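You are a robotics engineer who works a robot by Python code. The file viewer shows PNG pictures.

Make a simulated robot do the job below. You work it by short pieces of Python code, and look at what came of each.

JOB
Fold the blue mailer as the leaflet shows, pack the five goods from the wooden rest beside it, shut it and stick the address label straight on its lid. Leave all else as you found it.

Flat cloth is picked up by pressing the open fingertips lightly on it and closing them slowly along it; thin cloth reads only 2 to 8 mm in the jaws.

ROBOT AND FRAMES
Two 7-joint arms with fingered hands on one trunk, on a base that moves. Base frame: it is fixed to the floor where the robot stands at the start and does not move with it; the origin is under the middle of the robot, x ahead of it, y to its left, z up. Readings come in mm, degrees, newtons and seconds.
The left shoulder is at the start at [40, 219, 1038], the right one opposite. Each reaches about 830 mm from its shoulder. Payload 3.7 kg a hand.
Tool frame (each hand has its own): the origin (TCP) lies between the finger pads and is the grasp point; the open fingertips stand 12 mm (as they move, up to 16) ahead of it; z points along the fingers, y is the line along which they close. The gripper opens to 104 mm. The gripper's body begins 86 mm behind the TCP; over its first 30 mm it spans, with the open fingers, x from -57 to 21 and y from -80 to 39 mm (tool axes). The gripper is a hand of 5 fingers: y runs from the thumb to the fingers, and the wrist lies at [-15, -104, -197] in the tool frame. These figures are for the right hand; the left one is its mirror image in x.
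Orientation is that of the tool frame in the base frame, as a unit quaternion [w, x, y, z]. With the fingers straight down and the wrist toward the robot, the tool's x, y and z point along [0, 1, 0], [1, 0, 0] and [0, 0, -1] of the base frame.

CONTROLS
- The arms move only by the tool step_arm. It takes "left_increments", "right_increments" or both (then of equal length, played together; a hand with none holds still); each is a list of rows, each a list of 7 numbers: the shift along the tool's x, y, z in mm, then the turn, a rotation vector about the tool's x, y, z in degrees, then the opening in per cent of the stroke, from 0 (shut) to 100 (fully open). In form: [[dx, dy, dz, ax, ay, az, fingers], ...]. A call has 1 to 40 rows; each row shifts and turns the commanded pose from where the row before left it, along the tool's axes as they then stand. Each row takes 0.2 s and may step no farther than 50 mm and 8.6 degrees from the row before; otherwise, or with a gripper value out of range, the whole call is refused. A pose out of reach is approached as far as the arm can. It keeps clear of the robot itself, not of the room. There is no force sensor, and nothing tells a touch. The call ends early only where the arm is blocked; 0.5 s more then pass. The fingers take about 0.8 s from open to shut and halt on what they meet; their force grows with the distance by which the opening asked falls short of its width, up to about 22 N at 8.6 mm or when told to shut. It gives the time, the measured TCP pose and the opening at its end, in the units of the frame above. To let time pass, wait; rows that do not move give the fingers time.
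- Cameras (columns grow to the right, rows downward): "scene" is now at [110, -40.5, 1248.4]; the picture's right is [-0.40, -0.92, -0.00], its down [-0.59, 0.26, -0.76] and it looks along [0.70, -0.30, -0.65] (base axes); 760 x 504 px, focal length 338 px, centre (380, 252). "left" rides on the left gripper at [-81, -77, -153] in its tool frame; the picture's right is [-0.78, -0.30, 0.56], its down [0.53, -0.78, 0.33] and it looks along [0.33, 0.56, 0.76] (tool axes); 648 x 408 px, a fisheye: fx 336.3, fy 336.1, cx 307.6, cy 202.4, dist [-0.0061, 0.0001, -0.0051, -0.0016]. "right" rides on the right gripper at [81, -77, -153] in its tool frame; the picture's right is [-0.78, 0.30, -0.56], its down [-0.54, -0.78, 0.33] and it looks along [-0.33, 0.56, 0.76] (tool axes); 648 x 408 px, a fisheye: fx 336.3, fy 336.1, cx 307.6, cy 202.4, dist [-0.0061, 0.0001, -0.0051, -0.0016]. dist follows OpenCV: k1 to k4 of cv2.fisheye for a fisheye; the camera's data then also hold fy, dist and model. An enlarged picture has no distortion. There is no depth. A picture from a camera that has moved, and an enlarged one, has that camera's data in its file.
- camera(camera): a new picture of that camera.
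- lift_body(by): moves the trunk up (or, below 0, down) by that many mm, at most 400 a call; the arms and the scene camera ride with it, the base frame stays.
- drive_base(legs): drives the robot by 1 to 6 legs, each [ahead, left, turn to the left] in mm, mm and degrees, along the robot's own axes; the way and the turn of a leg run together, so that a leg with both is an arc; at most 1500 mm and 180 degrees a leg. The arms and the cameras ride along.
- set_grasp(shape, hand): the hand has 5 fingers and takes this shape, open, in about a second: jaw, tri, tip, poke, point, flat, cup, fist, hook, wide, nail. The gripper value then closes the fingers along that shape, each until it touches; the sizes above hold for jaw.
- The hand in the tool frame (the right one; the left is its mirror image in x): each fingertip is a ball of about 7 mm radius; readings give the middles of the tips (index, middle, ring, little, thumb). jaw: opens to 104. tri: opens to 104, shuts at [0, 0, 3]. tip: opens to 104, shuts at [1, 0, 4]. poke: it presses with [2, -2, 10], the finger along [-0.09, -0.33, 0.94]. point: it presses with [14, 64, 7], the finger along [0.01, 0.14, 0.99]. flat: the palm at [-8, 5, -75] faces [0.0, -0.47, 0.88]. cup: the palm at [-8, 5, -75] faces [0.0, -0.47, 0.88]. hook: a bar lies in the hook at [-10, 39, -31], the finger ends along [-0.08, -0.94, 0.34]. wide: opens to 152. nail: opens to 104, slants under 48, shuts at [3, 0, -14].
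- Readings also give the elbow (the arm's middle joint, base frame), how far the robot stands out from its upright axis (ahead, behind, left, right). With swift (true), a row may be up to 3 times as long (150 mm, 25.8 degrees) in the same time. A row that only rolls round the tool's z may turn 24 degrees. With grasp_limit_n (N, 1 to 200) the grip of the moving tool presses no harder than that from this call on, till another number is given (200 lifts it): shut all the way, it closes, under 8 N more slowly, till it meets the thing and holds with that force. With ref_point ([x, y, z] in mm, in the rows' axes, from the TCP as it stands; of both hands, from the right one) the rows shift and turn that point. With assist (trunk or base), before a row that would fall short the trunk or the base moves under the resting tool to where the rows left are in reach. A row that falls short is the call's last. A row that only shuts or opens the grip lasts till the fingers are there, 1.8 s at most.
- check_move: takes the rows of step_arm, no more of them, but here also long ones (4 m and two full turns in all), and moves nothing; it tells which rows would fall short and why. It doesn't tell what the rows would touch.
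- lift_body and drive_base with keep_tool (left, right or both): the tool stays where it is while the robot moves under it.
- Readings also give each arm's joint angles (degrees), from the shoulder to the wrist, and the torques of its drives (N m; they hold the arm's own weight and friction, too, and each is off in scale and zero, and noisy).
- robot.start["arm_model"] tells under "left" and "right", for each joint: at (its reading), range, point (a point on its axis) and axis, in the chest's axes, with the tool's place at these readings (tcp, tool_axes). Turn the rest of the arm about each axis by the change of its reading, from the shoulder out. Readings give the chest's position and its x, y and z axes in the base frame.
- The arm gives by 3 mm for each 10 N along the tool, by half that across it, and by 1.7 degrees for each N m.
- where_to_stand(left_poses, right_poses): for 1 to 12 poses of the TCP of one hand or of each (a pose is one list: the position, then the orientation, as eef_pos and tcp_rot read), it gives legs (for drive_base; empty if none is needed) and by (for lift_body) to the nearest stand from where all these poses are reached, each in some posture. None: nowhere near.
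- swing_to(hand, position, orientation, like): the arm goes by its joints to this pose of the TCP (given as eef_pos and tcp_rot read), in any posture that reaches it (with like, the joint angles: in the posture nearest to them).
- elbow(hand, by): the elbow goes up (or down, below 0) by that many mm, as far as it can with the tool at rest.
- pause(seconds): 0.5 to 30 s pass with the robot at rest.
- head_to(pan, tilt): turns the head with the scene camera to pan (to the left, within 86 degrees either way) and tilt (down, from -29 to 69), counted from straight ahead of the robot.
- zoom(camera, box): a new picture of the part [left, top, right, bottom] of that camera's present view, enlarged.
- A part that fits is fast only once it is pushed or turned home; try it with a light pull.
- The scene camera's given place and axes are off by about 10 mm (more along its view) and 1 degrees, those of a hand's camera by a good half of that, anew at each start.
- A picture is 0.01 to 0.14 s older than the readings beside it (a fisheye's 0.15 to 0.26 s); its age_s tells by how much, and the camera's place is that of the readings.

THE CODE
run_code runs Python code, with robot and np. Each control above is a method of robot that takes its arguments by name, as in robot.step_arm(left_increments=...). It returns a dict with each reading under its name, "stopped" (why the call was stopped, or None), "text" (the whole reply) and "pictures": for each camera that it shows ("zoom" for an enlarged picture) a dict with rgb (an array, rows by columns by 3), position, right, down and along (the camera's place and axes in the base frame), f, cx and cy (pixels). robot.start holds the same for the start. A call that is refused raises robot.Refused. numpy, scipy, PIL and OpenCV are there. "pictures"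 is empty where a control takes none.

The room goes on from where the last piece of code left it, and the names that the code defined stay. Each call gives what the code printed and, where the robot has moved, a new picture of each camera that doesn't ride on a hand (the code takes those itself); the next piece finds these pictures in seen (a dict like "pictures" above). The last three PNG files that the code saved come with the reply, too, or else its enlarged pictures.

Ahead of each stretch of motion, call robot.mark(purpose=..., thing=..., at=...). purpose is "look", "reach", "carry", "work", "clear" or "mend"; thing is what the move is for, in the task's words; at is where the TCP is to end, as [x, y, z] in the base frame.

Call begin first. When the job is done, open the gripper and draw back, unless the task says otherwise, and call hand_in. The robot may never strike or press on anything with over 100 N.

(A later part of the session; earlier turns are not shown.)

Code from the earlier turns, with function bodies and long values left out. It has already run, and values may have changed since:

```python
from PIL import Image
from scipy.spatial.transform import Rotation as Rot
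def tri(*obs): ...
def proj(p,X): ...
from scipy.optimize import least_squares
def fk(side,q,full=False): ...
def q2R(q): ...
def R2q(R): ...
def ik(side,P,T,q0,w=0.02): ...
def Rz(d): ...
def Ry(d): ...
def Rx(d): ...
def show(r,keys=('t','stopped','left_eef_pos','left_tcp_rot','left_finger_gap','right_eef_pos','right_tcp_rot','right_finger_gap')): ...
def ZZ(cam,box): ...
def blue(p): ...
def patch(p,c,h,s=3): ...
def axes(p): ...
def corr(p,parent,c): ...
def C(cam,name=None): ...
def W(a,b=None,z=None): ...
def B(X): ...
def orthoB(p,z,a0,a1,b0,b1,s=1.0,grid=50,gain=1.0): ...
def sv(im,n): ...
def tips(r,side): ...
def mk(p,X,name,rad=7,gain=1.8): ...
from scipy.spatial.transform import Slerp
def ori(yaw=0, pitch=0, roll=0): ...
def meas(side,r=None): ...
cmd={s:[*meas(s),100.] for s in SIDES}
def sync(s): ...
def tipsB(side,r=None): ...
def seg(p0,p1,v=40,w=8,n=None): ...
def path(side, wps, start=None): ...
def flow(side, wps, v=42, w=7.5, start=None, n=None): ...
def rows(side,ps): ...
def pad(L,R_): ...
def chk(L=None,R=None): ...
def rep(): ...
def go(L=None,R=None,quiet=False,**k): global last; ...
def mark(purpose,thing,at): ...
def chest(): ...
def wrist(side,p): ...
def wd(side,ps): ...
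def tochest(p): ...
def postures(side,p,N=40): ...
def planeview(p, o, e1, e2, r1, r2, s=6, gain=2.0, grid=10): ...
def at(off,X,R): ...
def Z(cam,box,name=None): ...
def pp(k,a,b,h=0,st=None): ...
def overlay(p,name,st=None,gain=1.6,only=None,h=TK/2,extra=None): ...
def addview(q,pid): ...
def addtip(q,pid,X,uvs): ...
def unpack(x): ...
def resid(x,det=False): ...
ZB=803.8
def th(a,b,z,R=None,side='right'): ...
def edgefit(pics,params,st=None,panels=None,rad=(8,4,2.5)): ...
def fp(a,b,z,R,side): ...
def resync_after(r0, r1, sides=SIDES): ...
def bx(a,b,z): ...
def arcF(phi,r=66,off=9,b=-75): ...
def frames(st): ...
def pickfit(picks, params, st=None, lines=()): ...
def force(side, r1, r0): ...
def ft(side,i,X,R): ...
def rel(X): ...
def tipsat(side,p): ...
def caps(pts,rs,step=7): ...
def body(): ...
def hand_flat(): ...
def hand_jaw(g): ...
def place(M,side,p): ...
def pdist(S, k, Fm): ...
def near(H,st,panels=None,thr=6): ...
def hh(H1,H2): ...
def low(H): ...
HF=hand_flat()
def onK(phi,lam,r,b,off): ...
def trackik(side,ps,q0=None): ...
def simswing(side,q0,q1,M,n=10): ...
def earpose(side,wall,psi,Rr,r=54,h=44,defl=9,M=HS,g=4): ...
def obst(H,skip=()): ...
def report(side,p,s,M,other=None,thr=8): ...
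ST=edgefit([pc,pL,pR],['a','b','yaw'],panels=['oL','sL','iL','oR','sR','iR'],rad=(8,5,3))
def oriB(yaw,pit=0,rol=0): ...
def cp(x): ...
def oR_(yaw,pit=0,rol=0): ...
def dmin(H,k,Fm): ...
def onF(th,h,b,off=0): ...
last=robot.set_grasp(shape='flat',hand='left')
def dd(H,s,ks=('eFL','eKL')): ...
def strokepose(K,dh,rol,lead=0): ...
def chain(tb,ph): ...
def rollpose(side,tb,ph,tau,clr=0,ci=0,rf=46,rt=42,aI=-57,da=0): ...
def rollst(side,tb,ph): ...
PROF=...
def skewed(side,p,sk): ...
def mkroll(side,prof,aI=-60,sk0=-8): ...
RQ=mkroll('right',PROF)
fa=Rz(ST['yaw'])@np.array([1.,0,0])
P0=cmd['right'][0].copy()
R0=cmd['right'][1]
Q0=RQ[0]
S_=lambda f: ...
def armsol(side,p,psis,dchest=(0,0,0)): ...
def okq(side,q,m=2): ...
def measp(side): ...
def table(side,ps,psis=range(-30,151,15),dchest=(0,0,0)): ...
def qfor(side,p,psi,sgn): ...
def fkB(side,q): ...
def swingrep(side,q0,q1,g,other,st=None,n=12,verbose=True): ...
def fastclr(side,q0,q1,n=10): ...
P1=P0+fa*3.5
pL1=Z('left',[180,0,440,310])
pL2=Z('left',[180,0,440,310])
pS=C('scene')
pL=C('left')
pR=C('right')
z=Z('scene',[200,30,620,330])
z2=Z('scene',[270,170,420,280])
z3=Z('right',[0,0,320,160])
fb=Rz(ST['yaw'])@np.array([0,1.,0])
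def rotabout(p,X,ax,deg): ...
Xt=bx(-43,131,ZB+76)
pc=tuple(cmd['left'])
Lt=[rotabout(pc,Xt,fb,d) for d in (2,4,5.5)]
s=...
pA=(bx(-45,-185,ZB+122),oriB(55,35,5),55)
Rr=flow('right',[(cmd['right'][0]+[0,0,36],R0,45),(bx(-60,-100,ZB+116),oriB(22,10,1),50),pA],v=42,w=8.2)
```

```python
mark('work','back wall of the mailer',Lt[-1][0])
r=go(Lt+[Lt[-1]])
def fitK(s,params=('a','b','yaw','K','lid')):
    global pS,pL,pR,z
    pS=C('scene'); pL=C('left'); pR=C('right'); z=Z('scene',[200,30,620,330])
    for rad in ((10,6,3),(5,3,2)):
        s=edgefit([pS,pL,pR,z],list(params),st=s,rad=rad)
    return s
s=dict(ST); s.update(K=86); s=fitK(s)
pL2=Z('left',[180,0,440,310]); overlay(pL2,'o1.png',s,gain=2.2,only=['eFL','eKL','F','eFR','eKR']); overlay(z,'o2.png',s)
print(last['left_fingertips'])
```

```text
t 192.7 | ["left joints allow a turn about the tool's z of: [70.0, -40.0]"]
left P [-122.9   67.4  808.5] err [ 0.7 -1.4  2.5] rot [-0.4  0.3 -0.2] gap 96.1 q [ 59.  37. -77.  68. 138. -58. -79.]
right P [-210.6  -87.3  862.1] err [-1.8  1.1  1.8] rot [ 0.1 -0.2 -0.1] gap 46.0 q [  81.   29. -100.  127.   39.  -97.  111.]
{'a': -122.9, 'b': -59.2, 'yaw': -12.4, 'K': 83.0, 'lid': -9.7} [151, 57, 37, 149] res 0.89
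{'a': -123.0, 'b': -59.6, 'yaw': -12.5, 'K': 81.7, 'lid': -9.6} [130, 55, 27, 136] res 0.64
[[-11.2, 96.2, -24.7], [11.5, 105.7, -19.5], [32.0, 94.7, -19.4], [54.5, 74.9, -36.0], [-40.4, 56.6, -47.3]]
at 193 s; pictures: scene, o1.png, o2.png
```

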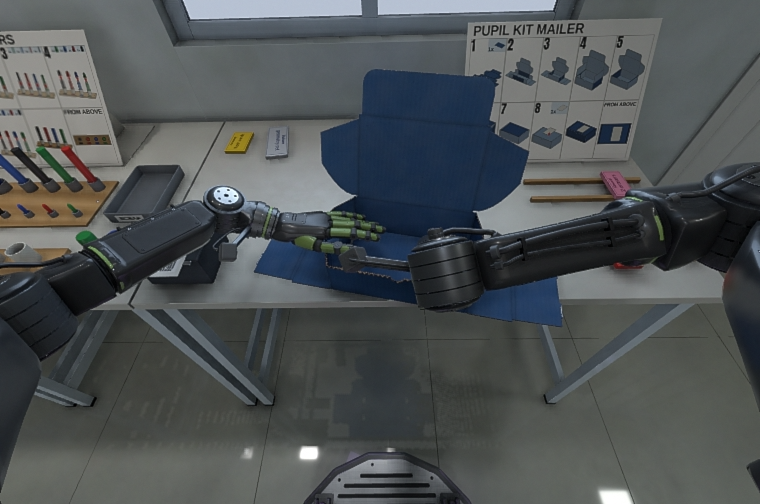

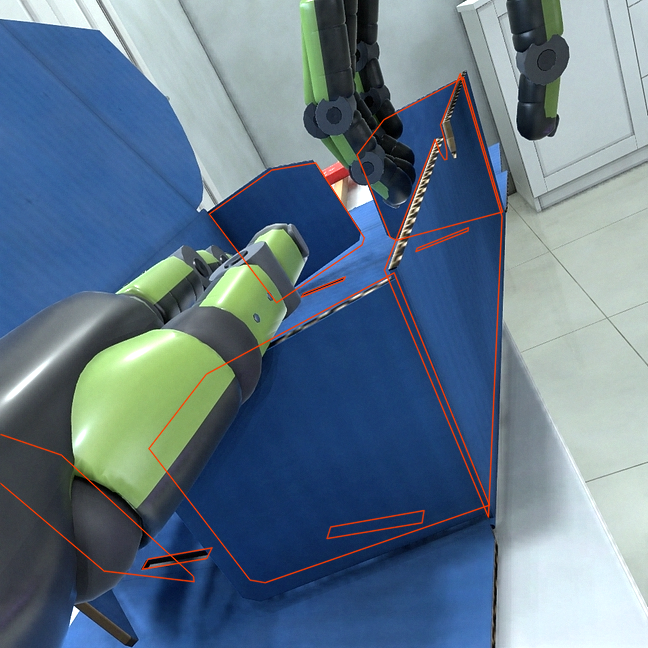

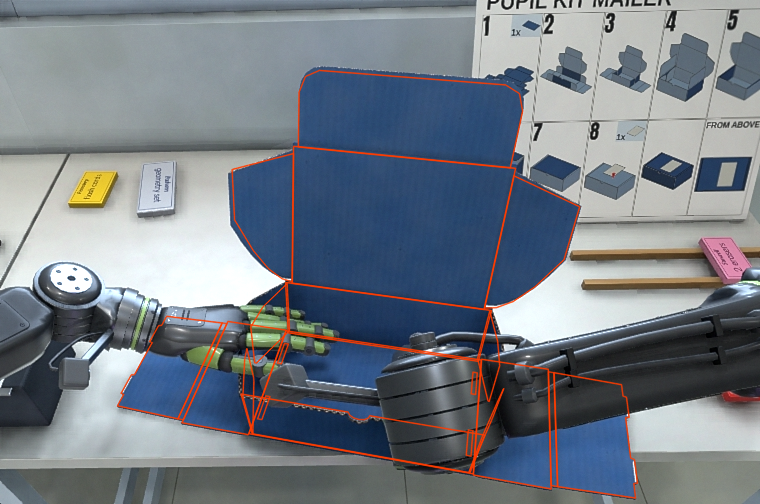

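```python
s.update(eKL=48)
z2=Z('scene',[250,170,420,290]); z3=Z('left',[60,180,300,400])
overlay(z2,'o1.png',s,gain=2,only=['eKL','eFL']); overlay(z3,'o2.png',s,gain=2.2,only=['eKL','eFL'])
z4=Z('right',[0,0,260,130]); overlay(z4,'o3.png',s,gain=2,only=['eKL','eFL'])
H=place(HF,'left',measp('left')); print(dd(H,s))
print(last['left_joint torques'])
```

```text
thumb -4/67 palm 11/6 index 6/56 middle 11/40 ring 17/22 little 30/5
[16.93, 0.36, 6.96, 1.9, 0.35, -0.25, 0.1]
at 193 s; pictures: o1.png, o2.png, o3.png
```

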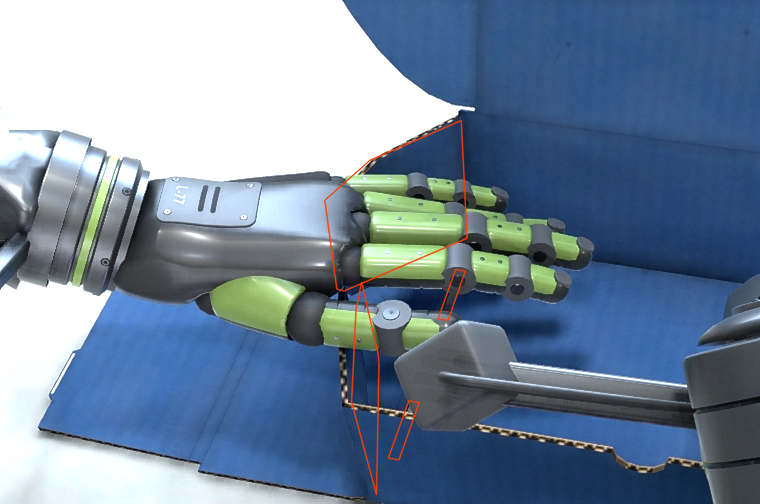

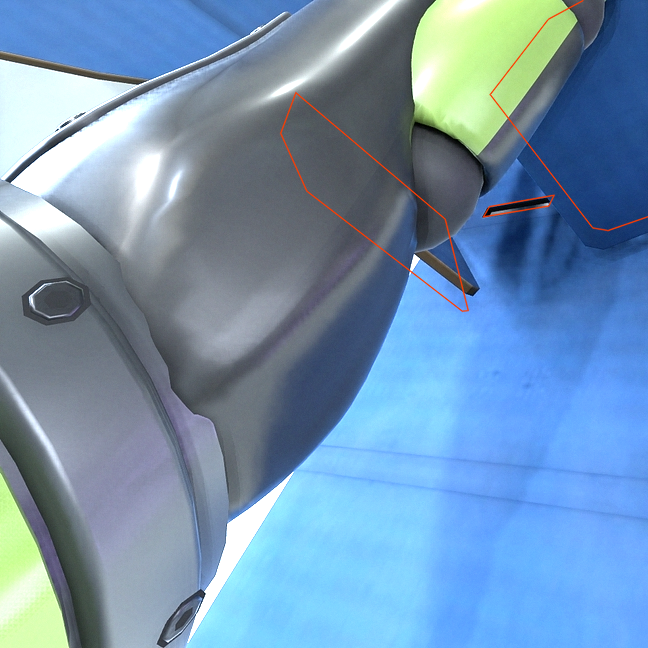

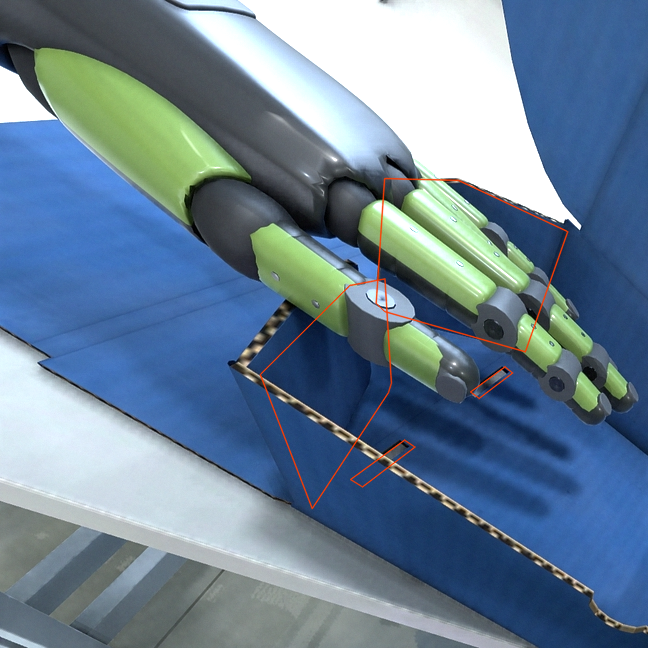

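```python
ST.update(a=-123.0,b=-59.5,K=81.7,lid=-9.6,eKL=50,eKR=80)
pc=tuple(cmd['left']); p1=rotabout(pc,Xt,fb,-1); p1=(p1[0]+[0,0,-2.5],p1[1],100)
mark('reach','right side wall of the mailer',RQ[0][0])
r=go([p1],Rr)
q0=np.array(last['right_joint angles'])
best_=[]
for a_ in (-105,-120,-135):
  for s_ in (220,250,280):
    for z_ in (50,75,100):
      for ps_ in (10,25):
        pE=(bx(a_,-s_,ZB+z_),Q0[1],75); q1=qfor('right',pE,ps_,1)
        if q1 is None or not okq('right',q1) or np.min(wd('right',[pE]))<270: continue
        m,Ps=fastclr('right',q0,q1)
        best_.append((round(m),round(np.linalg.norm(np.diff(Ps,axis=0),axis=1).sum()+np.linalg.norm(pE[0]-Q0[0])),a_,s_,z_,ps_,q1.round(0)))
for c in sorted([c for c in best_ if c[0]>35],key=lambda c:c[1])[:8]: print(c)
s=fitK(dict(ST),('a','b','yaw','K','lid','eKR','eFR')); overlay(z,'o1.png',s); overlay(pR,'o2.png',s); overlay(pL,'o3.png',s)
```

```text
t 197.3 | ["left joints allow a turn about the tool's z of: [70.0, -40.0]", "right joints allow a turn about the tool's z of: [0.0, 0.0]"]
left P [-121.5   67.1  808.9] err [ 0.9 -1.5  5.1] rot [-0.1  0.1 -0. ] gap 96.1 q [ 58.  37. -76.  68. 137. -58. -80.]
right P [-208.5 -229.1  928.3] err [-1.5  1.1  2.5] rot [-0.1 -0.2  0.3] gap 56.9 q [ 17.  89. -43. 129.  27.   2.  49.]
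(43, 430, -135, 220, 50, 10, array([-12.,  26., -55., 109.,  86., 105.,  17.]))
(36, 442, -120, 250, 50, 10, array([-20.,  25., -42., 110.,  84.,  95.,  20.]))
(36, 446, -120, 250, 50, 25, array([-10.,  32., -56., 110.,  92., 107.,  19.]))
(43, 451, -120, 220, 75, 10, array([-14.,  24., -50., 114.,  85., 100.,  12.]))
(43, 452, -135, 250, 50, 10, array([-19.,  27., -47., 111.,  85., 100.,  20.]))
(45, 459, -135, 250, 50, 25, array([ -7.,  34., -62., 111.,  93., 113.,  19.]))
(43, 461, -135, 220, 75, 10, array([-13.,  26., -55., 114.,  85., 105.,  12.]))
(36, 468, -105, 250, 75, 10, array([-21.,  23., -38., 115.,  84.,  90.,  15.]))
{'a': -123.0, 'b': -59.2, 'yaw': -12.4, 'K': 78.4, 'lid': -9.3, 'eKR': 86.7, 'eFR': 78.5} [180, 103, 49, 214] res 0.68
{'a': -123.0, 'b': -59.3, 'yaw': -12.4, 'K': 77.9, 'lid': -8.9, 'eKR': 86.3, 'eFR': 79.0} [159, 97, 45, 181] res 0.58
at 197 s; pictures: scene, o1.png, o2.png, o3.png
```

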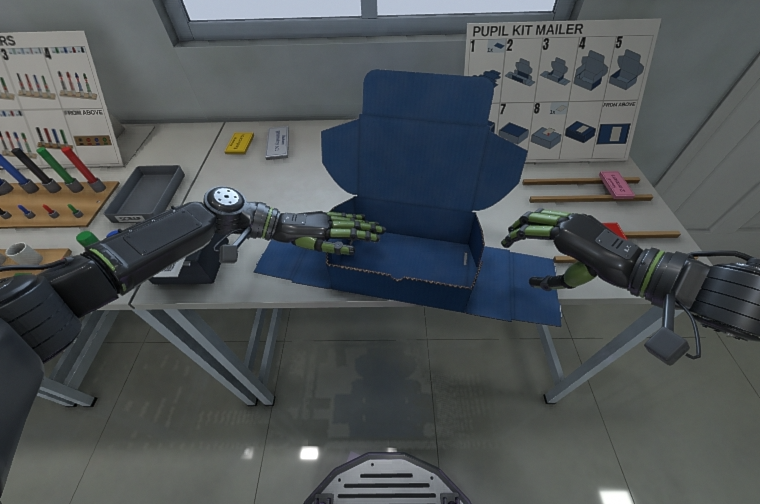

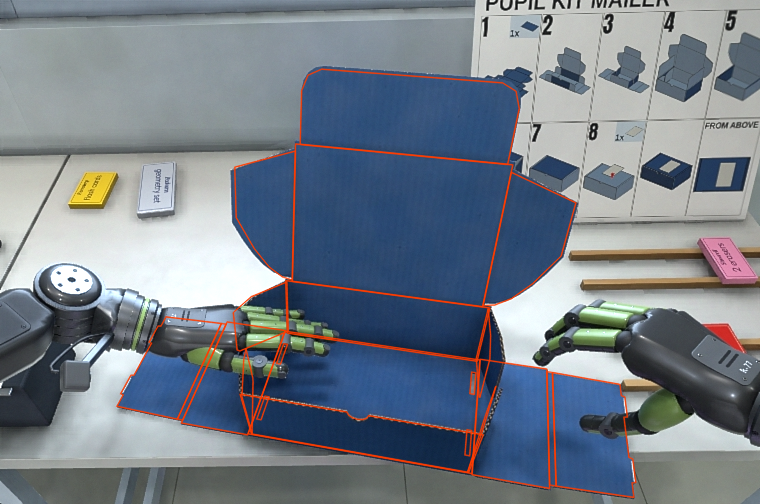

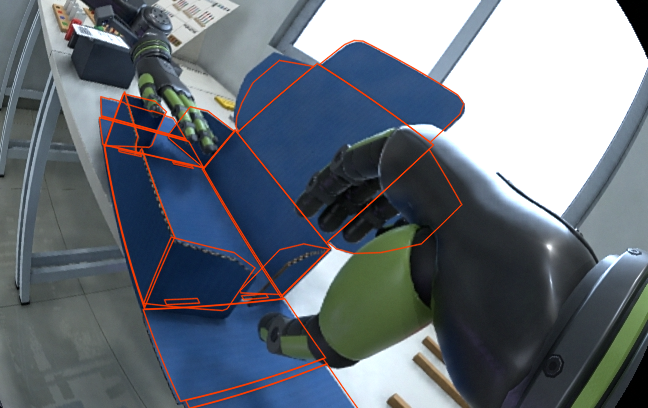

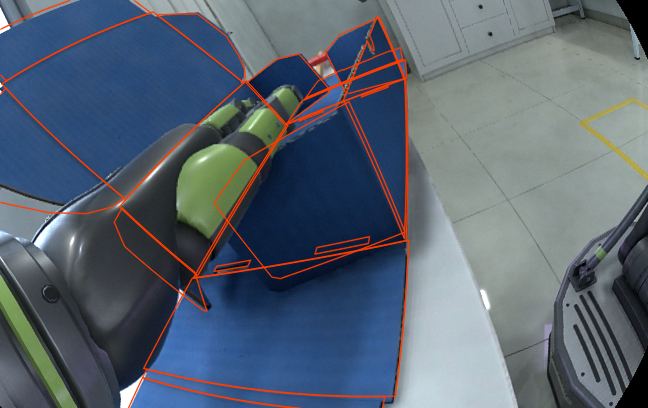

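```python
ST.update(a=-123.0,b=-59.3,yaw=-12.45,K=78,lid=-9,eKR=76,eFR=77,F=88.5)
RQ=mkroll('right',PROF); Q0=RQ[0]
Rc=cmd['right'][1]; sl=Slerp([0,1],Rot.from_matrix([Rc,Q0[1]])); S_=lambda f: sl(f).as_matrix()
print(np.degrees(Rot.from_matrix(Rc.T@Q0[1]).magnitude()))
Rw=[(bx(-70,-212,ZB+100),S_(0.45),65),(bx(-108,-215,ZB+55),S_(0.82),75),(Q0[0]-fa*44+[0,0,-6],Q0[1],Q0[2]),(Q0[0]+[0,0,-9],Q0[1],Q0[2])]
Ra=flow('right',Rw,v=42,w=8.3)
print(len(Ra))
for p in Ra:
    H=place(hand_jaw(p[2]),'right',p); print(rel(p[0]).round(0),np.round(wd('right',[p])),[(d,k,n) for d,k,n,_,_ in near(H,ST,thr=14)],obst(H))
chk(None,Ra+RQ[::2])
```

```text
128.8967933342965
17
[ -47. -190.  925.] [304.] [] (95, 'table', 'thumb')
[ -50. -196.  923.] [304.] [] (93, 'table', 'thumb')
[ -53. -200.  920.] [306.] [] (90, 'table', 'thumb')
[ -56. -204.  917.] [309.] [] (87, 'table', 'thumb')
[ -60. -207.  913.] [313.] [] (85, 'table', 'thumb')
[ -64. -210.  909.] [318.] [] (84, 'table', 'thumb')
[ -69. -212.  905.] [324.] [] (83, 'table', 'thumb')
[ -75. -213.  900.] [331.] [] (82, 'table', 'thumb')
[ -83. -214.  895.] [338.] [] (84, 'table', 'thumb')
[ -92. -215.  888.] [347.] [] (84, 'table', 'little')
[ -99. -216.  880.] [357.] [] (80, 'table', 'little')
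[-105. -216.  871.] [369.] [] (77, 'table', 'little')
[-108. -215.  860.] [383.] [] (71, 'table', 'ring')
[-109. -213.  835.] [410.] [(13.4, 'iR', 'ring')] (61, 'table', 'ring')
[-109. -209.  800.] [445.] [(13.5, 'iR', 'middle')] (60, 'table', 'thumb')
[-109. -208.  781.] [463.] [] (56, 'table', 'thumb')
[ -66. -208.  779.] [477.] [(9.0, 'iR', 'index'), (12.0, 'oR', 'thumb')] (13, 'table', 'thumb')
check 31 : every row is in reach
right fingertips at the last pose, as now bent (base frame): [[417.0, -527.0, 834.0], [433.0, -532.0, 834.0], [448.0, -537.0, 838.0], [465.0, -539.0, 851.0], [398.0, -596.0, 844.0]]
at 197 s; pictures: scene
```

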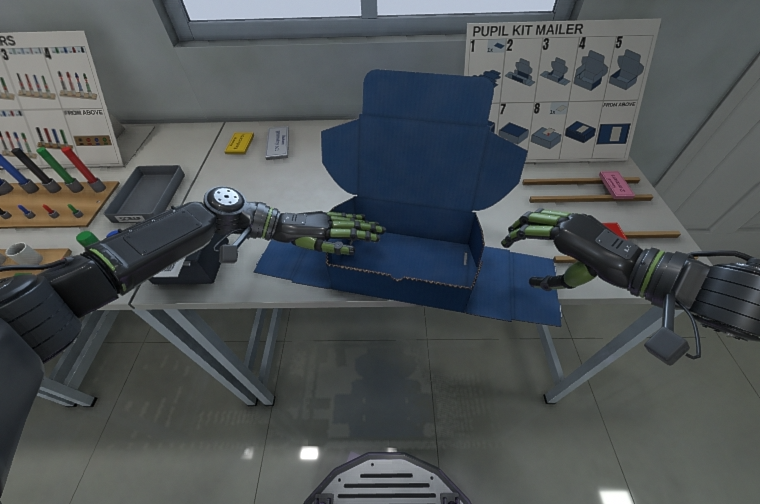

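```python
mark('reach','right side wall of the mailer',Ra[-1][0])
r=go(None,Ra[:-1])
s=fitK(dict(ST),('a','b','yaw','K','lid')); overlay(pR,'o2.png',s); overlay(z,'o1.png',s)
print([rel(t).round(1) for t in tipsB('right')]); print(last['right_elbow'],last['chest position'])
```

```text
t 201.9 | ["right joints allow a turn about the tool's z of: [250.0, -270.0]"]
left P [-122.    67.9  808.4] err [ 0.4 -0.6  4.6] rot [-0.3  0.1 -0.3] gap 96.1 q [ 58.  37. -76.  68. 137. -58. -80.]
right P [-275.9 -236.8  782.6] err [-1.5  1.9  1.1] rot [ 0.1 -0.3 -0.1] gap 79.1 q [-20.   6. -32.  89.  71.  85.  32.]
{'a': -123.0, 'b': -59.3, 'yaw': -12.4, 'K': 76.8, 'lid': -9.3} [183, 111, 10, 212] res 0.64
{'a': -123.0, 'b': -59.4, 'yaw': -12.4, 'K': 76.5, 'lid': -8.9} [166, 107, 10, 193] res 0.61
[array([-104.8, -251.9,  787.7]), array([-100.2, -251. ,  771.1]), array([ -99.8, -251.9,  753.8]), array([-109.9, -252.9,  736.2]), array([-112.6, -158.5,  784.8])]
[-73.2, -593.3, 841.8] [12.3, -356.5, 1146.7]
at 202 s; pictures: scene, o2.png, o1.png
```

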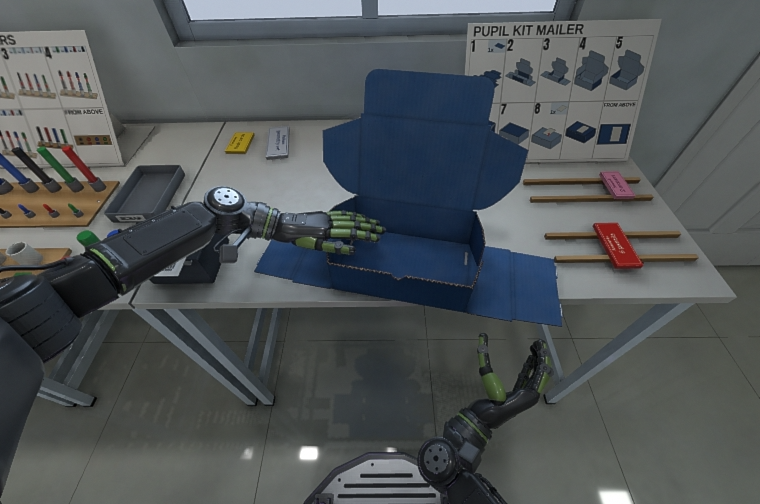

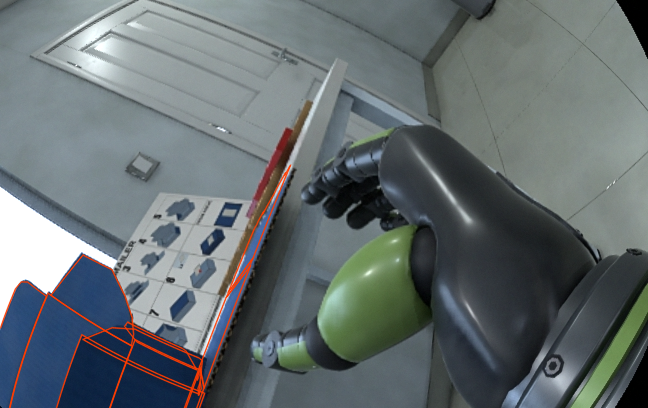

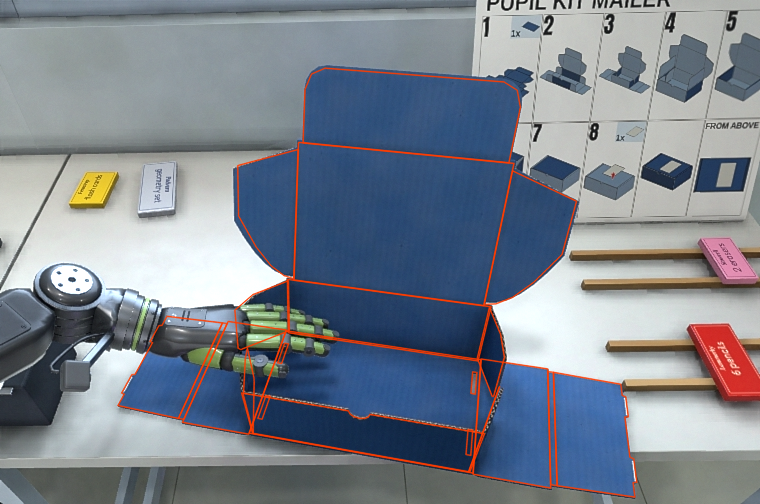

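```python
ST.update(K=76.5)
mark('work','right side wall of the mailer',RQ[8][0])
r=go(None,[Ra[-1]]+RQ[:9])
s=rollst('right',*PROF[8][:2]); 
pS=C('scene'); pL=C('left'); pR=C('right'); z=Z('scene',[230,130,630,400])
overlay(pR,'o2.png',s); overlay(z,'o1.png',s); overlay(pL,'o3.png',s)
print([rel(t).round(1) for t in tipsB('right')])
```

```text
t 204.6 | ["right joints allow a turn about the tool's z of: [290.0, -360.0]"]
left P [-121.6   67.9  808.7] err [ 0.8 -0.6  4.9] rot [-0.3  0.2 -0.2] gap 96.1 q [ 58.  37. -76.  68. 137. -58. -80.]
right P [-222.1 -227.2  860.5] err [-2.   1.   1.6] rot [ 0.1 -0.2  0.4] gap 81.7 q [ -9.  27. -36.  86.  46.  82.   5.]
[array([ -58.8, -205.2,  905. ]), array([ -49.6, -216.6,  897.3]), array([ -44.1, -230.6,  886.9]), array([ -48.4, -246.5,  877.4]), array([ -59.6, -157.3,  820. ])]
at 205 s; pictures: scene, o2.png, o1.png, o3.png
```

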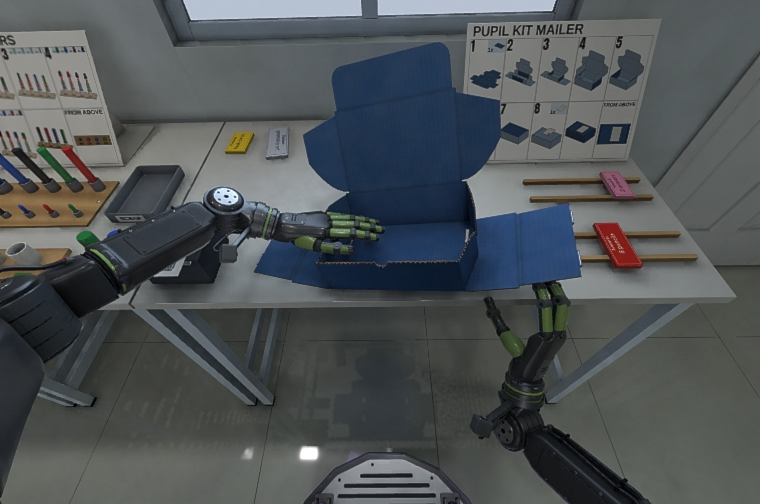

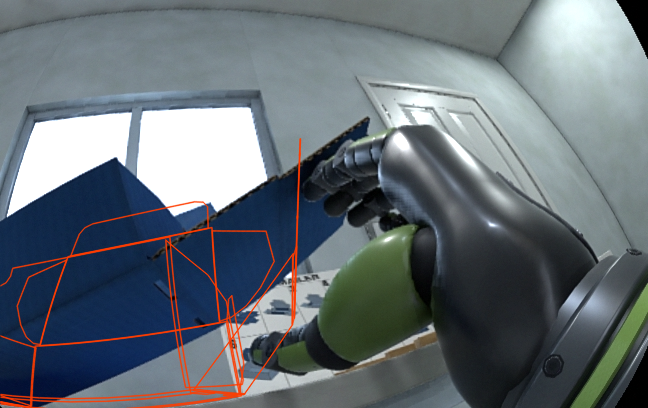

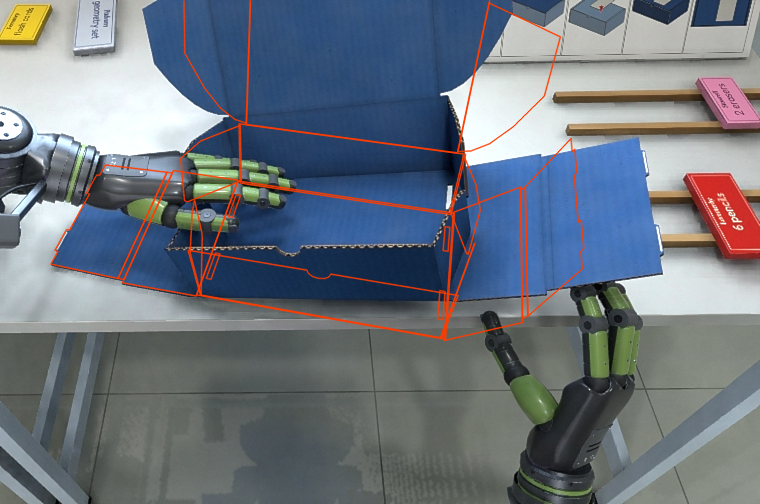

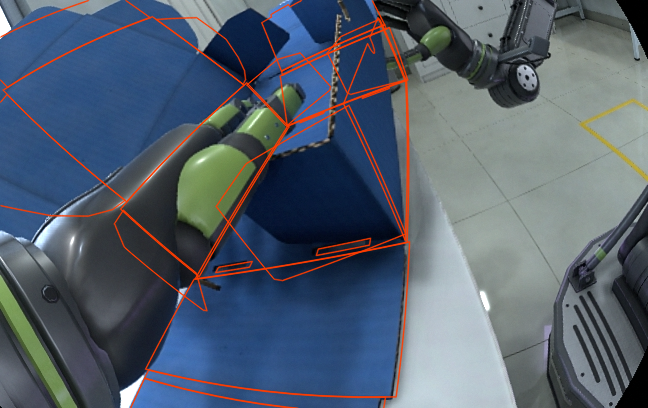

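```python
s=dict(ST); 
for sg_ in (1,-1):
    t=dict(ST); t['rol']=10*sg_; print(sg_, pp('base',0,-123,0,t).round(1), pp('base',0,123,0,t).round(1))
pS=C('scene'); z=Z('scene',[230,20,630,330])
Lh=(bx(-88,48,ZB+150),oriB(-8,12,0),100)
pc=measp('left')
Lr=flow('left',[(cmd['left'][0]+[0,0,30],cmd['left'][1],100),(cmd['left'][0]+[-5,-5,95],oriB(-55,24,-8),100),Lh],v=40,w=8)
print(len(Lr)); chk(Lr)
print([np.round(wd('left',[p]))[0] for p in Lr])
```

```text
1 [-149.1 -177.6  780.9] [-96.9  59.  823.6]
-1 [-149.1 -177.6  823.6] [-96.9  59.  780.9]
10
check 10 : every row is in reach
left fingertips at the last pose, as now bent (base frame): [[502.0, -442.0, 1000.0], [522.0, -428.0, 996.0], [525.0, -404.0, 999.0], [512.0, -373.0, 1003.0], [449.0, -448.0, 1014.0]]
[np.float64(512.0), np.float64(476.0), np.float64(442.0), np.float64(412.0), np.float64(383.0), np.float64(355.0), np.float64(330.0), np.float64(308.0), np.float64(292.0), np.float64(284.0)]
at 205 s; pictures: scene, 547_zoom.png
```

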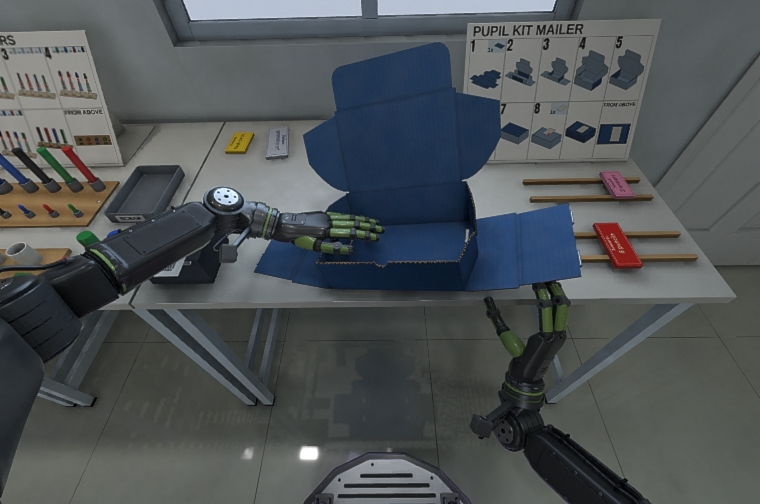

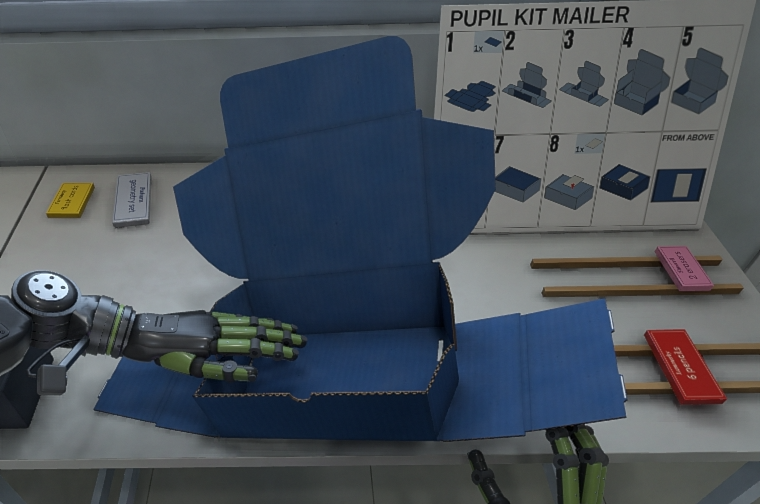

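```python
mark('mend','front wall of the mailer',Lh[0])
r=go(Lr,quiet=True)
last=robot.set_grasp(shape='jaw',hand='left'); cmd['left'][2]=100
rep()
pS=C('scene'); pL=C('left'); pR=C('right'); z=Z('scene',[230,20,630,330])
s=dict(ST); s.update(rol=-14,dz=30,F=76,K=76,oL=14,oR=3,eKL=62,b=ST['b']+3.5)
overlay(z,'o1.png',s); overlay(pL,'o2.png',s); overlay(pR,'o3.png',s)
```

```text
left P [-200.7    6.1  953.9] err [-2.1 -0.4  0.1] rot [-0.2  0.  -0.2] gap 97.2 q [ 89.  34. -94. 133.  38. -79.  84.]
right P [-222.4 -227.5  860.5] err [-2.2  0.7  1.6] rot [ 0.2 -0.2  0.3] gap 81.7 q [ -9.  28. -36.  87.  47.  82.   4.]
at 209 s; pictures: scene, o1.png, o2.png, o3.png
```

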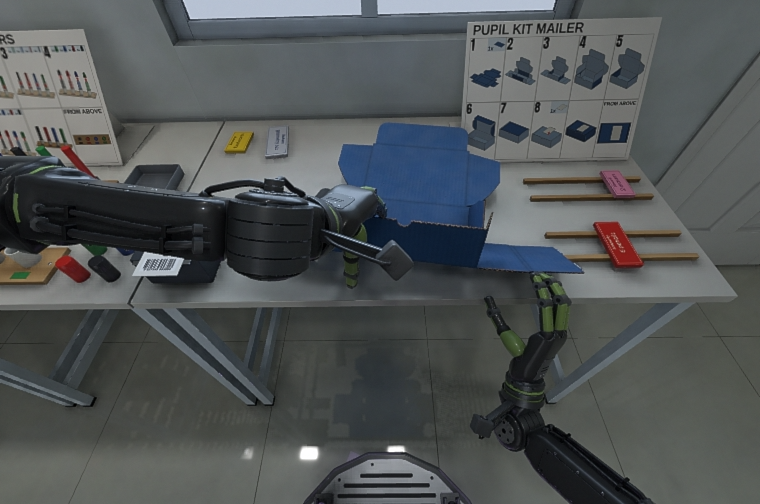

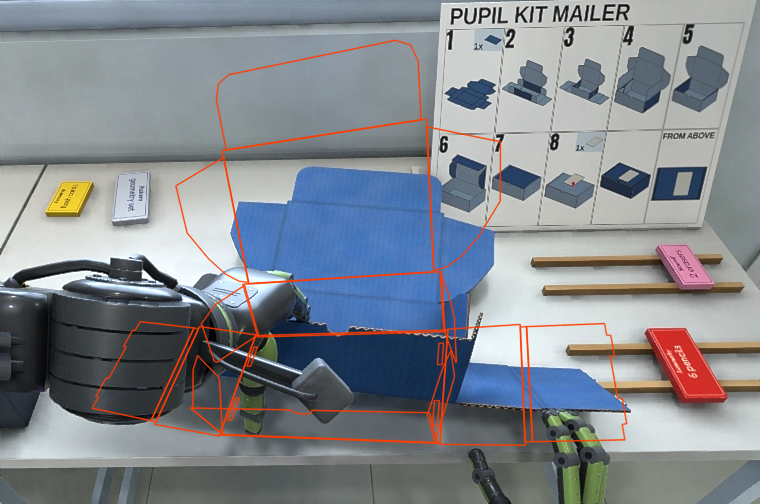

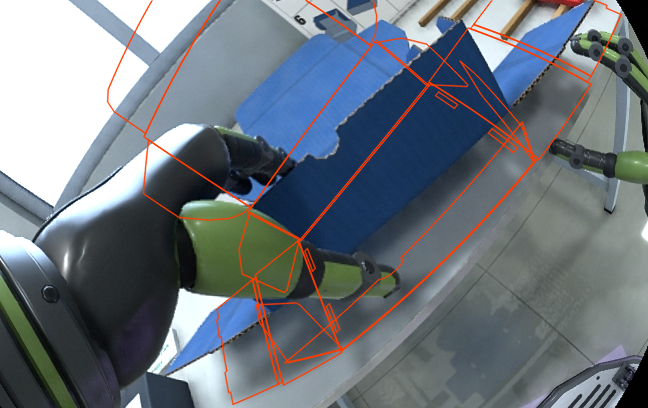

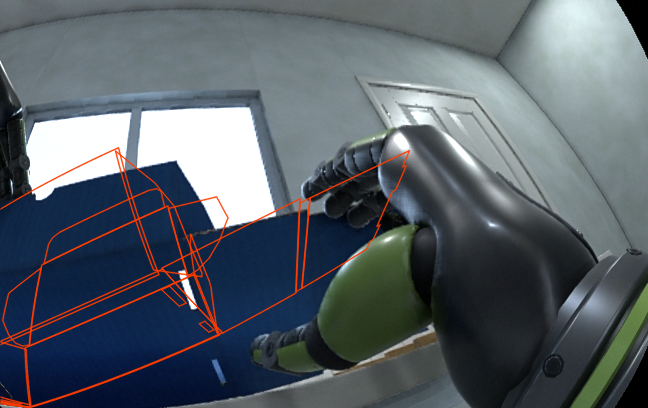

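```python
def show(p,name,g=2.0): Image.fromarray(np.clip(p['rgb']*g,0,255).astype(np.uint8)).save(name)
z=Z('scene',[280,100,620,325]); show(z,'o1.png',1.7); show(pL,'o2.png',1.7); show(pR,'o3.png',1.7)
for v in (20,-20):
    t=dict(ST); t['pit']=v; print(v, pp('base',-79,0,0,t).round(1))
print([t.round(1) for t in tipsB('left')],[t.round(1) for t in tipsB('right')])
```

```text
20 [-195.5  -43.3  829.3]
-20 [-195.5  -43.3  775.2]
[array([-148.2,  -19.4,  964.4]), array([-137.2,   -5. ,  964.6]), array([-131.8,    9.9,  969.2]), array([-135.9,   28.4,  985.9]), array([-250.3,   12.2,  939.2])] [array([-224.9, -247.4,  905. ]), array([-218.4, -260.5,  897.2]), array([-216.1, -275.4,  886.8]), array([-223.7, -289.9,  877.3]), array([-215.4, -200.4,  820.1])]
at 209 s; pictures: o1.png, o2.png, o3.png
```

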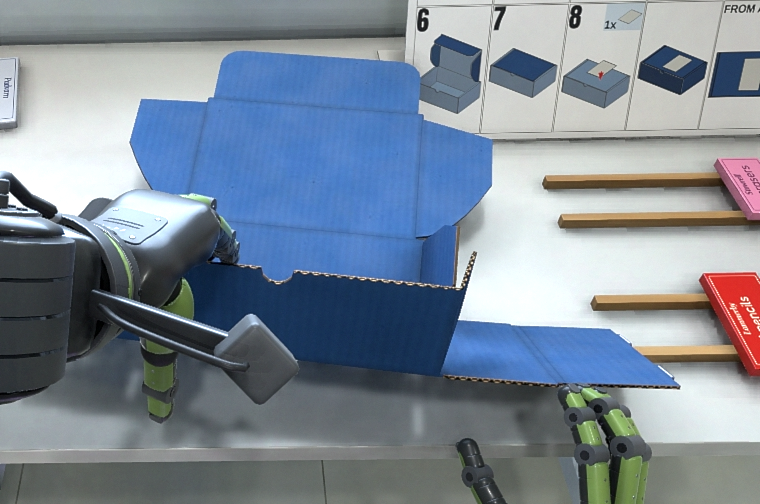

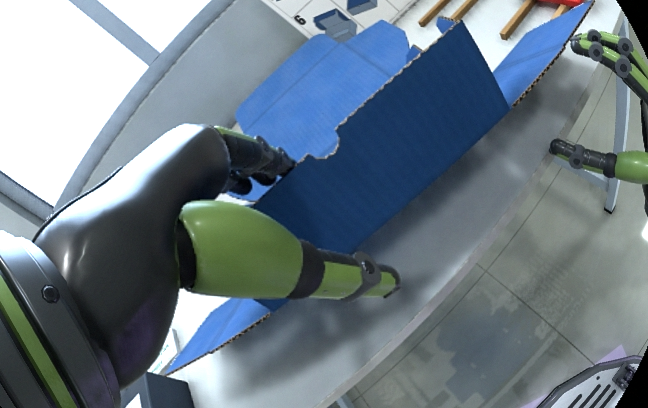

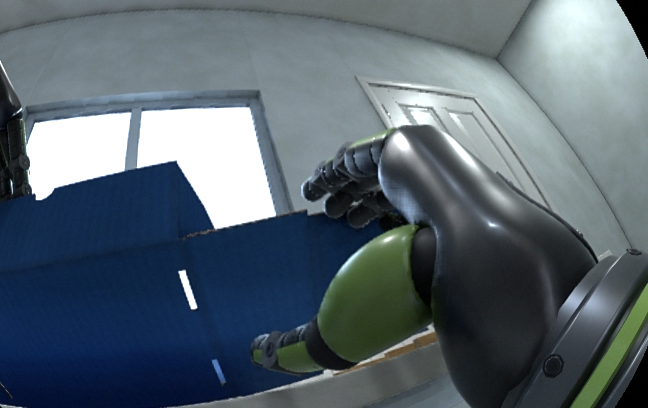

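```python
def pfit(picks,params,st,verbose=True):
    def res(x):
        s=dict(st); s.update(zip(params,x)); o=[]
        for p,k,a,b,u,v in picks:
            X=pp(k,a,b,0,s); uv=np.ravel(proj(p,W(*X)))[:2]; o+=list((uv-[u,v])/p['f']*np.linalg.norm(W(*X)-np.array(p['position'])))
        return np.r_[o,0.01*(x-x0)]
    x0=np.array([st[k] for k in params],float); so=least_squares(res,x0,loss='soft_l1',f_scale=2)
    s=dict(st); s.update(zip(params,so.x))
    if verbose: print({k:round(float(s[k]),1) for k in params}, np.round(so.fun[:2*len(picks)],0))
    return s
picks=[(z,'F',-157.3,-120.4,463,288),(z,'base',-79.2,-121,441,376),(z,'F',-157.3,10.6,262,267),(z,'F',-157.3,-10.6,294,271),(z,'iR',-73.6,-284.7,680,387),(z,'iR',73.6,-284.7,609,329),
(z,'lid',310.5,-111.8,421,115),(z,'lid',310.5,111.8,209,98),(z,'dL',280.5,180.1,141,99),(z,'dR',280.5,-180.1,492,140),(z,'dR',225,-180.1,492,188),(z,'K',156.3,-111.8,417,237),
(pL,'F',-157.3,-120.4,463,22),(pL,'base',-79.2,-121,510,107),(pL,'F',-157.3,-10.6,337,127),(pL,'F',-157.3,10.6,305,156),(pL,'iL',-73.6,284.7,168,374),
(pR,'F',-157.3,-120.4,176,161),(pR,'base',-79.2,-121,213,230),(pR,'base',-41.5,-116.8,188,290),(pR,'base',41.5,-116.8,219,372),(pR,'oR',-80.5,-202,306,210)]
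s=dict(ST); s.update(pit=35,dz=45,F=76,K=70,lid=-10,rol=0)
s=pfit(picks,['a','b','yaw','dz','pit','rol','F','K','lid','oR','oL','dL'],s)
overlay(z,'o1.png',s); overlay(pL,'o2.png',s); overlay(pR,'o3.png',s)
for k,a,b in (('base',79.2,123),('base',79.2,-123),('base',-79.2,0),('F',-157.3,30),('tuck',381.8,0),('iR',73.6,-284.7),('iL',73.6,284.7),('iR',-73.6,-284.7),('iR',-75,-255)): print(k,a,b,pp(k,a,b,0,s).round(1))
print(near(place(hand_jaw(100),'left',measp('left')),s,thr=25)); print(near(place(hand_jaw(79),'right',measp('right')),s,thr=25))
```

```text
{'a': -113.0, 'b': -60.4, 'yaw': -10.6, 'dz': 45.3, 'pit': 35.0, 'rol': -0.8, 'F': 65.5, 'K': 64.7, 'lid': -18.7, 'oR': 3.8, 'oL': 4.1, 'dL': 19.3} [ -4.  -1.  -4.  -1.  -3.  -1.  -3.  -1.  -1.  -1.   1.   1.   3.  -1.  -0.   1.  -0.  -0.  -0.   2.  -0.  -2.  -1.   0.   1.  -1.   0.   1.   3.   1.   7.
  -2.  -2.   2.   4.  -1. -17.   6.   4.  -0.   3.  -2.   3.  -1.]
base 79.2 123 [-27.6  48.7 800.7]
base 79.2 -123 [ -70.9 -193.4  803.6]
base -79.2 0 [-176.8  -48.5  893. ]
F -157.3 30 [-157.3  -20.6  969.5]
tuck 381.8 0 [ 234.7 -122.1  883.7]
iR 73.6 -284.7 [ -97.6 -352.4  817.5]
iL 73.6 284.7 [  2.8 207.3 811.5]
iR -73.6 -284.7 [-216.2 -330.2  901.9]
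iR -75 -255 [-213.2 -300.6  900.7]
[(-2.8, 'F', 'index', [-157, 32], 'in'), (-0.4, 'F', 'middle', [-157, 49], 'in'), (4.5, 'F', 'ring', [-157, 66], 'in'), (10.0, 'F', 'little', [-157, 81], 'in')]
[(1.4, 'iR', 'middle', [-76, -216], 'out'), (3.0, 'iR', 'ring', [-75, -230], 'out'), (3.8, 'sR', 'middle', [-76, -208], 'out'), (6.8, 'oR', 'index', [-80, -202], 'out'), (7.3, 'oR', 'middle', [-80, -202], 'out'), (10.6, 'sR', 'index', [-76, -204], 'out'), (11.0, 'iR', 'index', [-76, -208], 'out'), (15.6, 'sR', 'ring', [-75, -208], 'out'), (19.6, 'iR', 'little', [-73, -246], 'out'), (21.5, 'oR', 'ring', [-75, -202], 'out')]
at 209 s; pictures: o1.png, o2.png, o3.png
```

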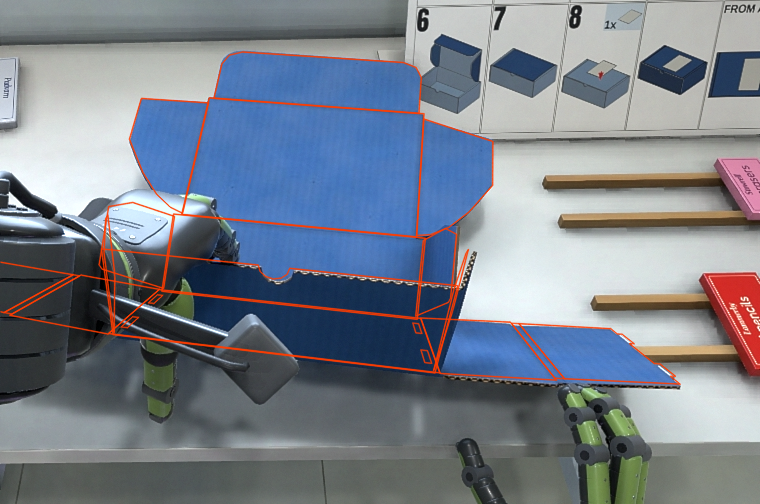

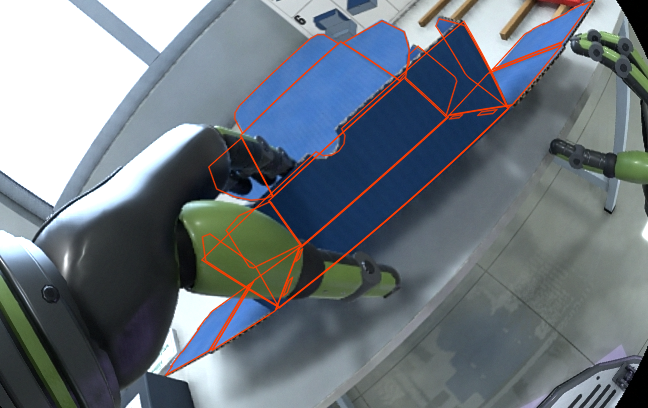

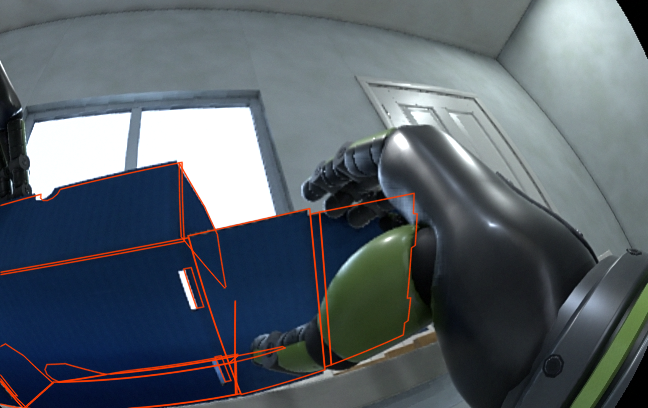

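```python
sT=dict(s)
Xp=pp('F',-137.5,38,0,sT); up=pp('F',-157.3,38,0,sT)-pp('F',-147.3,38,0,sT); up/=np.linalg.norm(up); print(Xp,up)
Rl=Rz(sT['yaw'])@ori(0,2,0)
off=np.array([2.1,0.4,0])
def lp(g): return (Xp+off-Rl[:,1]*0.515*g,Rl,g)
Lr=[(cmd['left'][0]+[0,0,-7],Slerp([0,1],Rot.from_matrix([cmd['left'][1],Rl]))(0.5).as_matrix(),100)]+[lp(g) for g in (100,84,68,52,36,20,8,0)]
for p in Lr: print(p[0].round(1),p[2],near(place(hand_jaw(p[2]),'left',p),sT,thr=4)[:2])
# right hand: back and down to the start pose
ST.update(a=-128,b=-56,yaw=-13,F=90,K=70,lid=-10,eKL=62,eFL=75)
fa=Rz(ST['yaw'])@np.array([1.,0,0]); fb=Rz(ST['yaw'])@np.array([0,1.,0])
RQ=mkroll('right',PROF); Q0=RQ[0]
Rr=flow('right',[(cmd['right'][0]-fa*22+[0,0,-12],cmd['right'][1],78),(Q0[0]-fa*18+[0,0,5],Slerp([0,1],Rot.from_matrix([cmd['right'][1],Q0[1]]))(0.8).as_matrix(),76),(Q0[0]-fa*3+[0,0,-12],Q0[1],Q0[2])],v=35,w=8.2)
for p in Rr:
    H=place(hand_jaw(p[2]),'right',p); print(p[0].round(0),near(H,sT,thr=12)[:1],obst(H))
chk(Lr,Rr)
```

```text
[-159.5  -12.3  949.9] [ 0.2 -0.   1. ]
[-198.6    6.5  946.8] 100 [(-1.6, 'F', 'index', [-157, 38], 'in'), (-0.8, 'F', 'middle', [-157, 55], 'in')]
[-208.    -2.4  948.1] 100 [(-6.9, 'F', 'middle', [-155, 49], 'in'), (-6.3, 'F', 'index', [-156, 32], 'in')]
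[-199.9   -3.9  948.4] 84 [(-4.7, 'F', 'little', [-157, 81], 'in'), (-2.1, 'F', 'middle', [-157, 49], 'in')]
[-191.8   -5.5  948.7] 68 [(-3.8, 'F', 'little', [-156, 81], 'in'), (1.0, 'F', 'index', [-136, 33], 'in')]
[-183.7   -7.   949. ] 52 [(-3.0, 'F', 'little', [-155, 81], 'in'), (1.0, 'F', 'index', [-136, 33], 'in')]
[-175.6   -8.5  949.2] 36 [(-2.1, 'F', 'little', [-154, 81], 'in'), (1.0, 'F', 'index', [-136, 33], 'in')]
[-167.5  -10.   949.5] 20 [(-1.2, 'F', 'little', [-153, 81], 'in'), (1.0, 'F', 'index', [-136, 33], 'in')]
[-161.4  -11.1  949.7] 8 [(-0.6, 'F', 'little', [-153, 81], 'in'), (1.0, 'F', 'index', [-136, 33], 'in')]
[-157.4  -11.9  949.9] 0 [(-4.2, 'F', 'thumb', [-134, 39], 'out'), (-0.2, 'F', 'little', [-152, 81], 'in')]
[-243. -223.  845.] [] (26, 'table', 'thumb')
[-247. -224.  834.] [] (31, 'table', 'thumb')
[-251. -227.  826.] [] (34, 'table', 'thumb')
[-253. -229.  819.] [] (36, 'table', 'thumb')
[-255. -233.  812.] [] (38, 'table', 'thumb')
[-256. -236.  804.] [] (38, 'table', 'thumb')
[-256. -239.  796.] [] (38, 'table', 'thumb')
[-253. -241.  786.] [] (34, 'table', 'thumb')
[-242. -243.  776.] [] (22, 'table', 'thumb')
check 9 : every row is in reach
left fingertips at the last pose, as now bent (base frame): [[521.0, -439.0, 951.0], [527.0, -423.0, 950.0], [533.0, -408.0, 954.0], [534.0, -390.0, 973.0], [411.0, -397.0, 948.0]]
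right fingertips at the last pose, as now bent (base frame): [[340.0, -677.0, 783.0], [344.0, -677.0, 767.0], [344.0, -677.0, 749.0], [335.0, -673.0, 732.0], [367.0, -583.0, 780.0]]
at 209 s; pictures: scene
```

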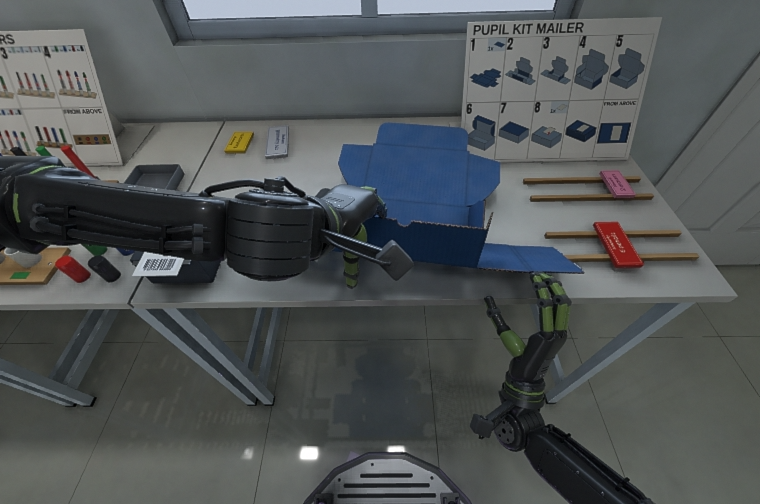

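```python
Xp=pp('F',-135,38,0,sT)
Lr=[(cmd['left'][0]+[1,-3,-9],Slerp([0,1],Rot.from_matrix([cmd['left'][1],Rl]))(0.5).as_matrix(),100)]+[(lp(100)[0]+[3,0,0],Rl,100)]+[lp(g) for g in (84,68,52,36,20,8)]+[(Xp+off-Rl[:,1]*2,Rl,0)]
mark('mend','front wall of the mailer',Xp)
r=go(Lr)
r=go([Lr[-1]],quiet=True); print(last['left_finger_gap'])
pS=C('scene'); pL=C('left'); z=Z('scene',[280,100,620,325])
overlay(z,'o1.png',sT); overlay(pL,'o2.png',sT)
```

```text
t 211.6 | ["left joints allow a turn about the tool's z of: [220.0, -110.0]"]
left P [-159.1  -11.4  949.6] err [0.7 0.1 2.2] rot [-0.2  0.2  0.1] gap 12.1 q [ 90.  25. -91. 116.  51. -83.  83.]
right P [-222.2 -227.6  860.5] err [-2.   0.6  1.6] rot [ 0.2 -0.2  0.3] gap 82.4 q [ -9.  28. -36.  87.  46.  82.   4.]
0.0
at 212 s; pictures: scene, o1.png, o2.png
```

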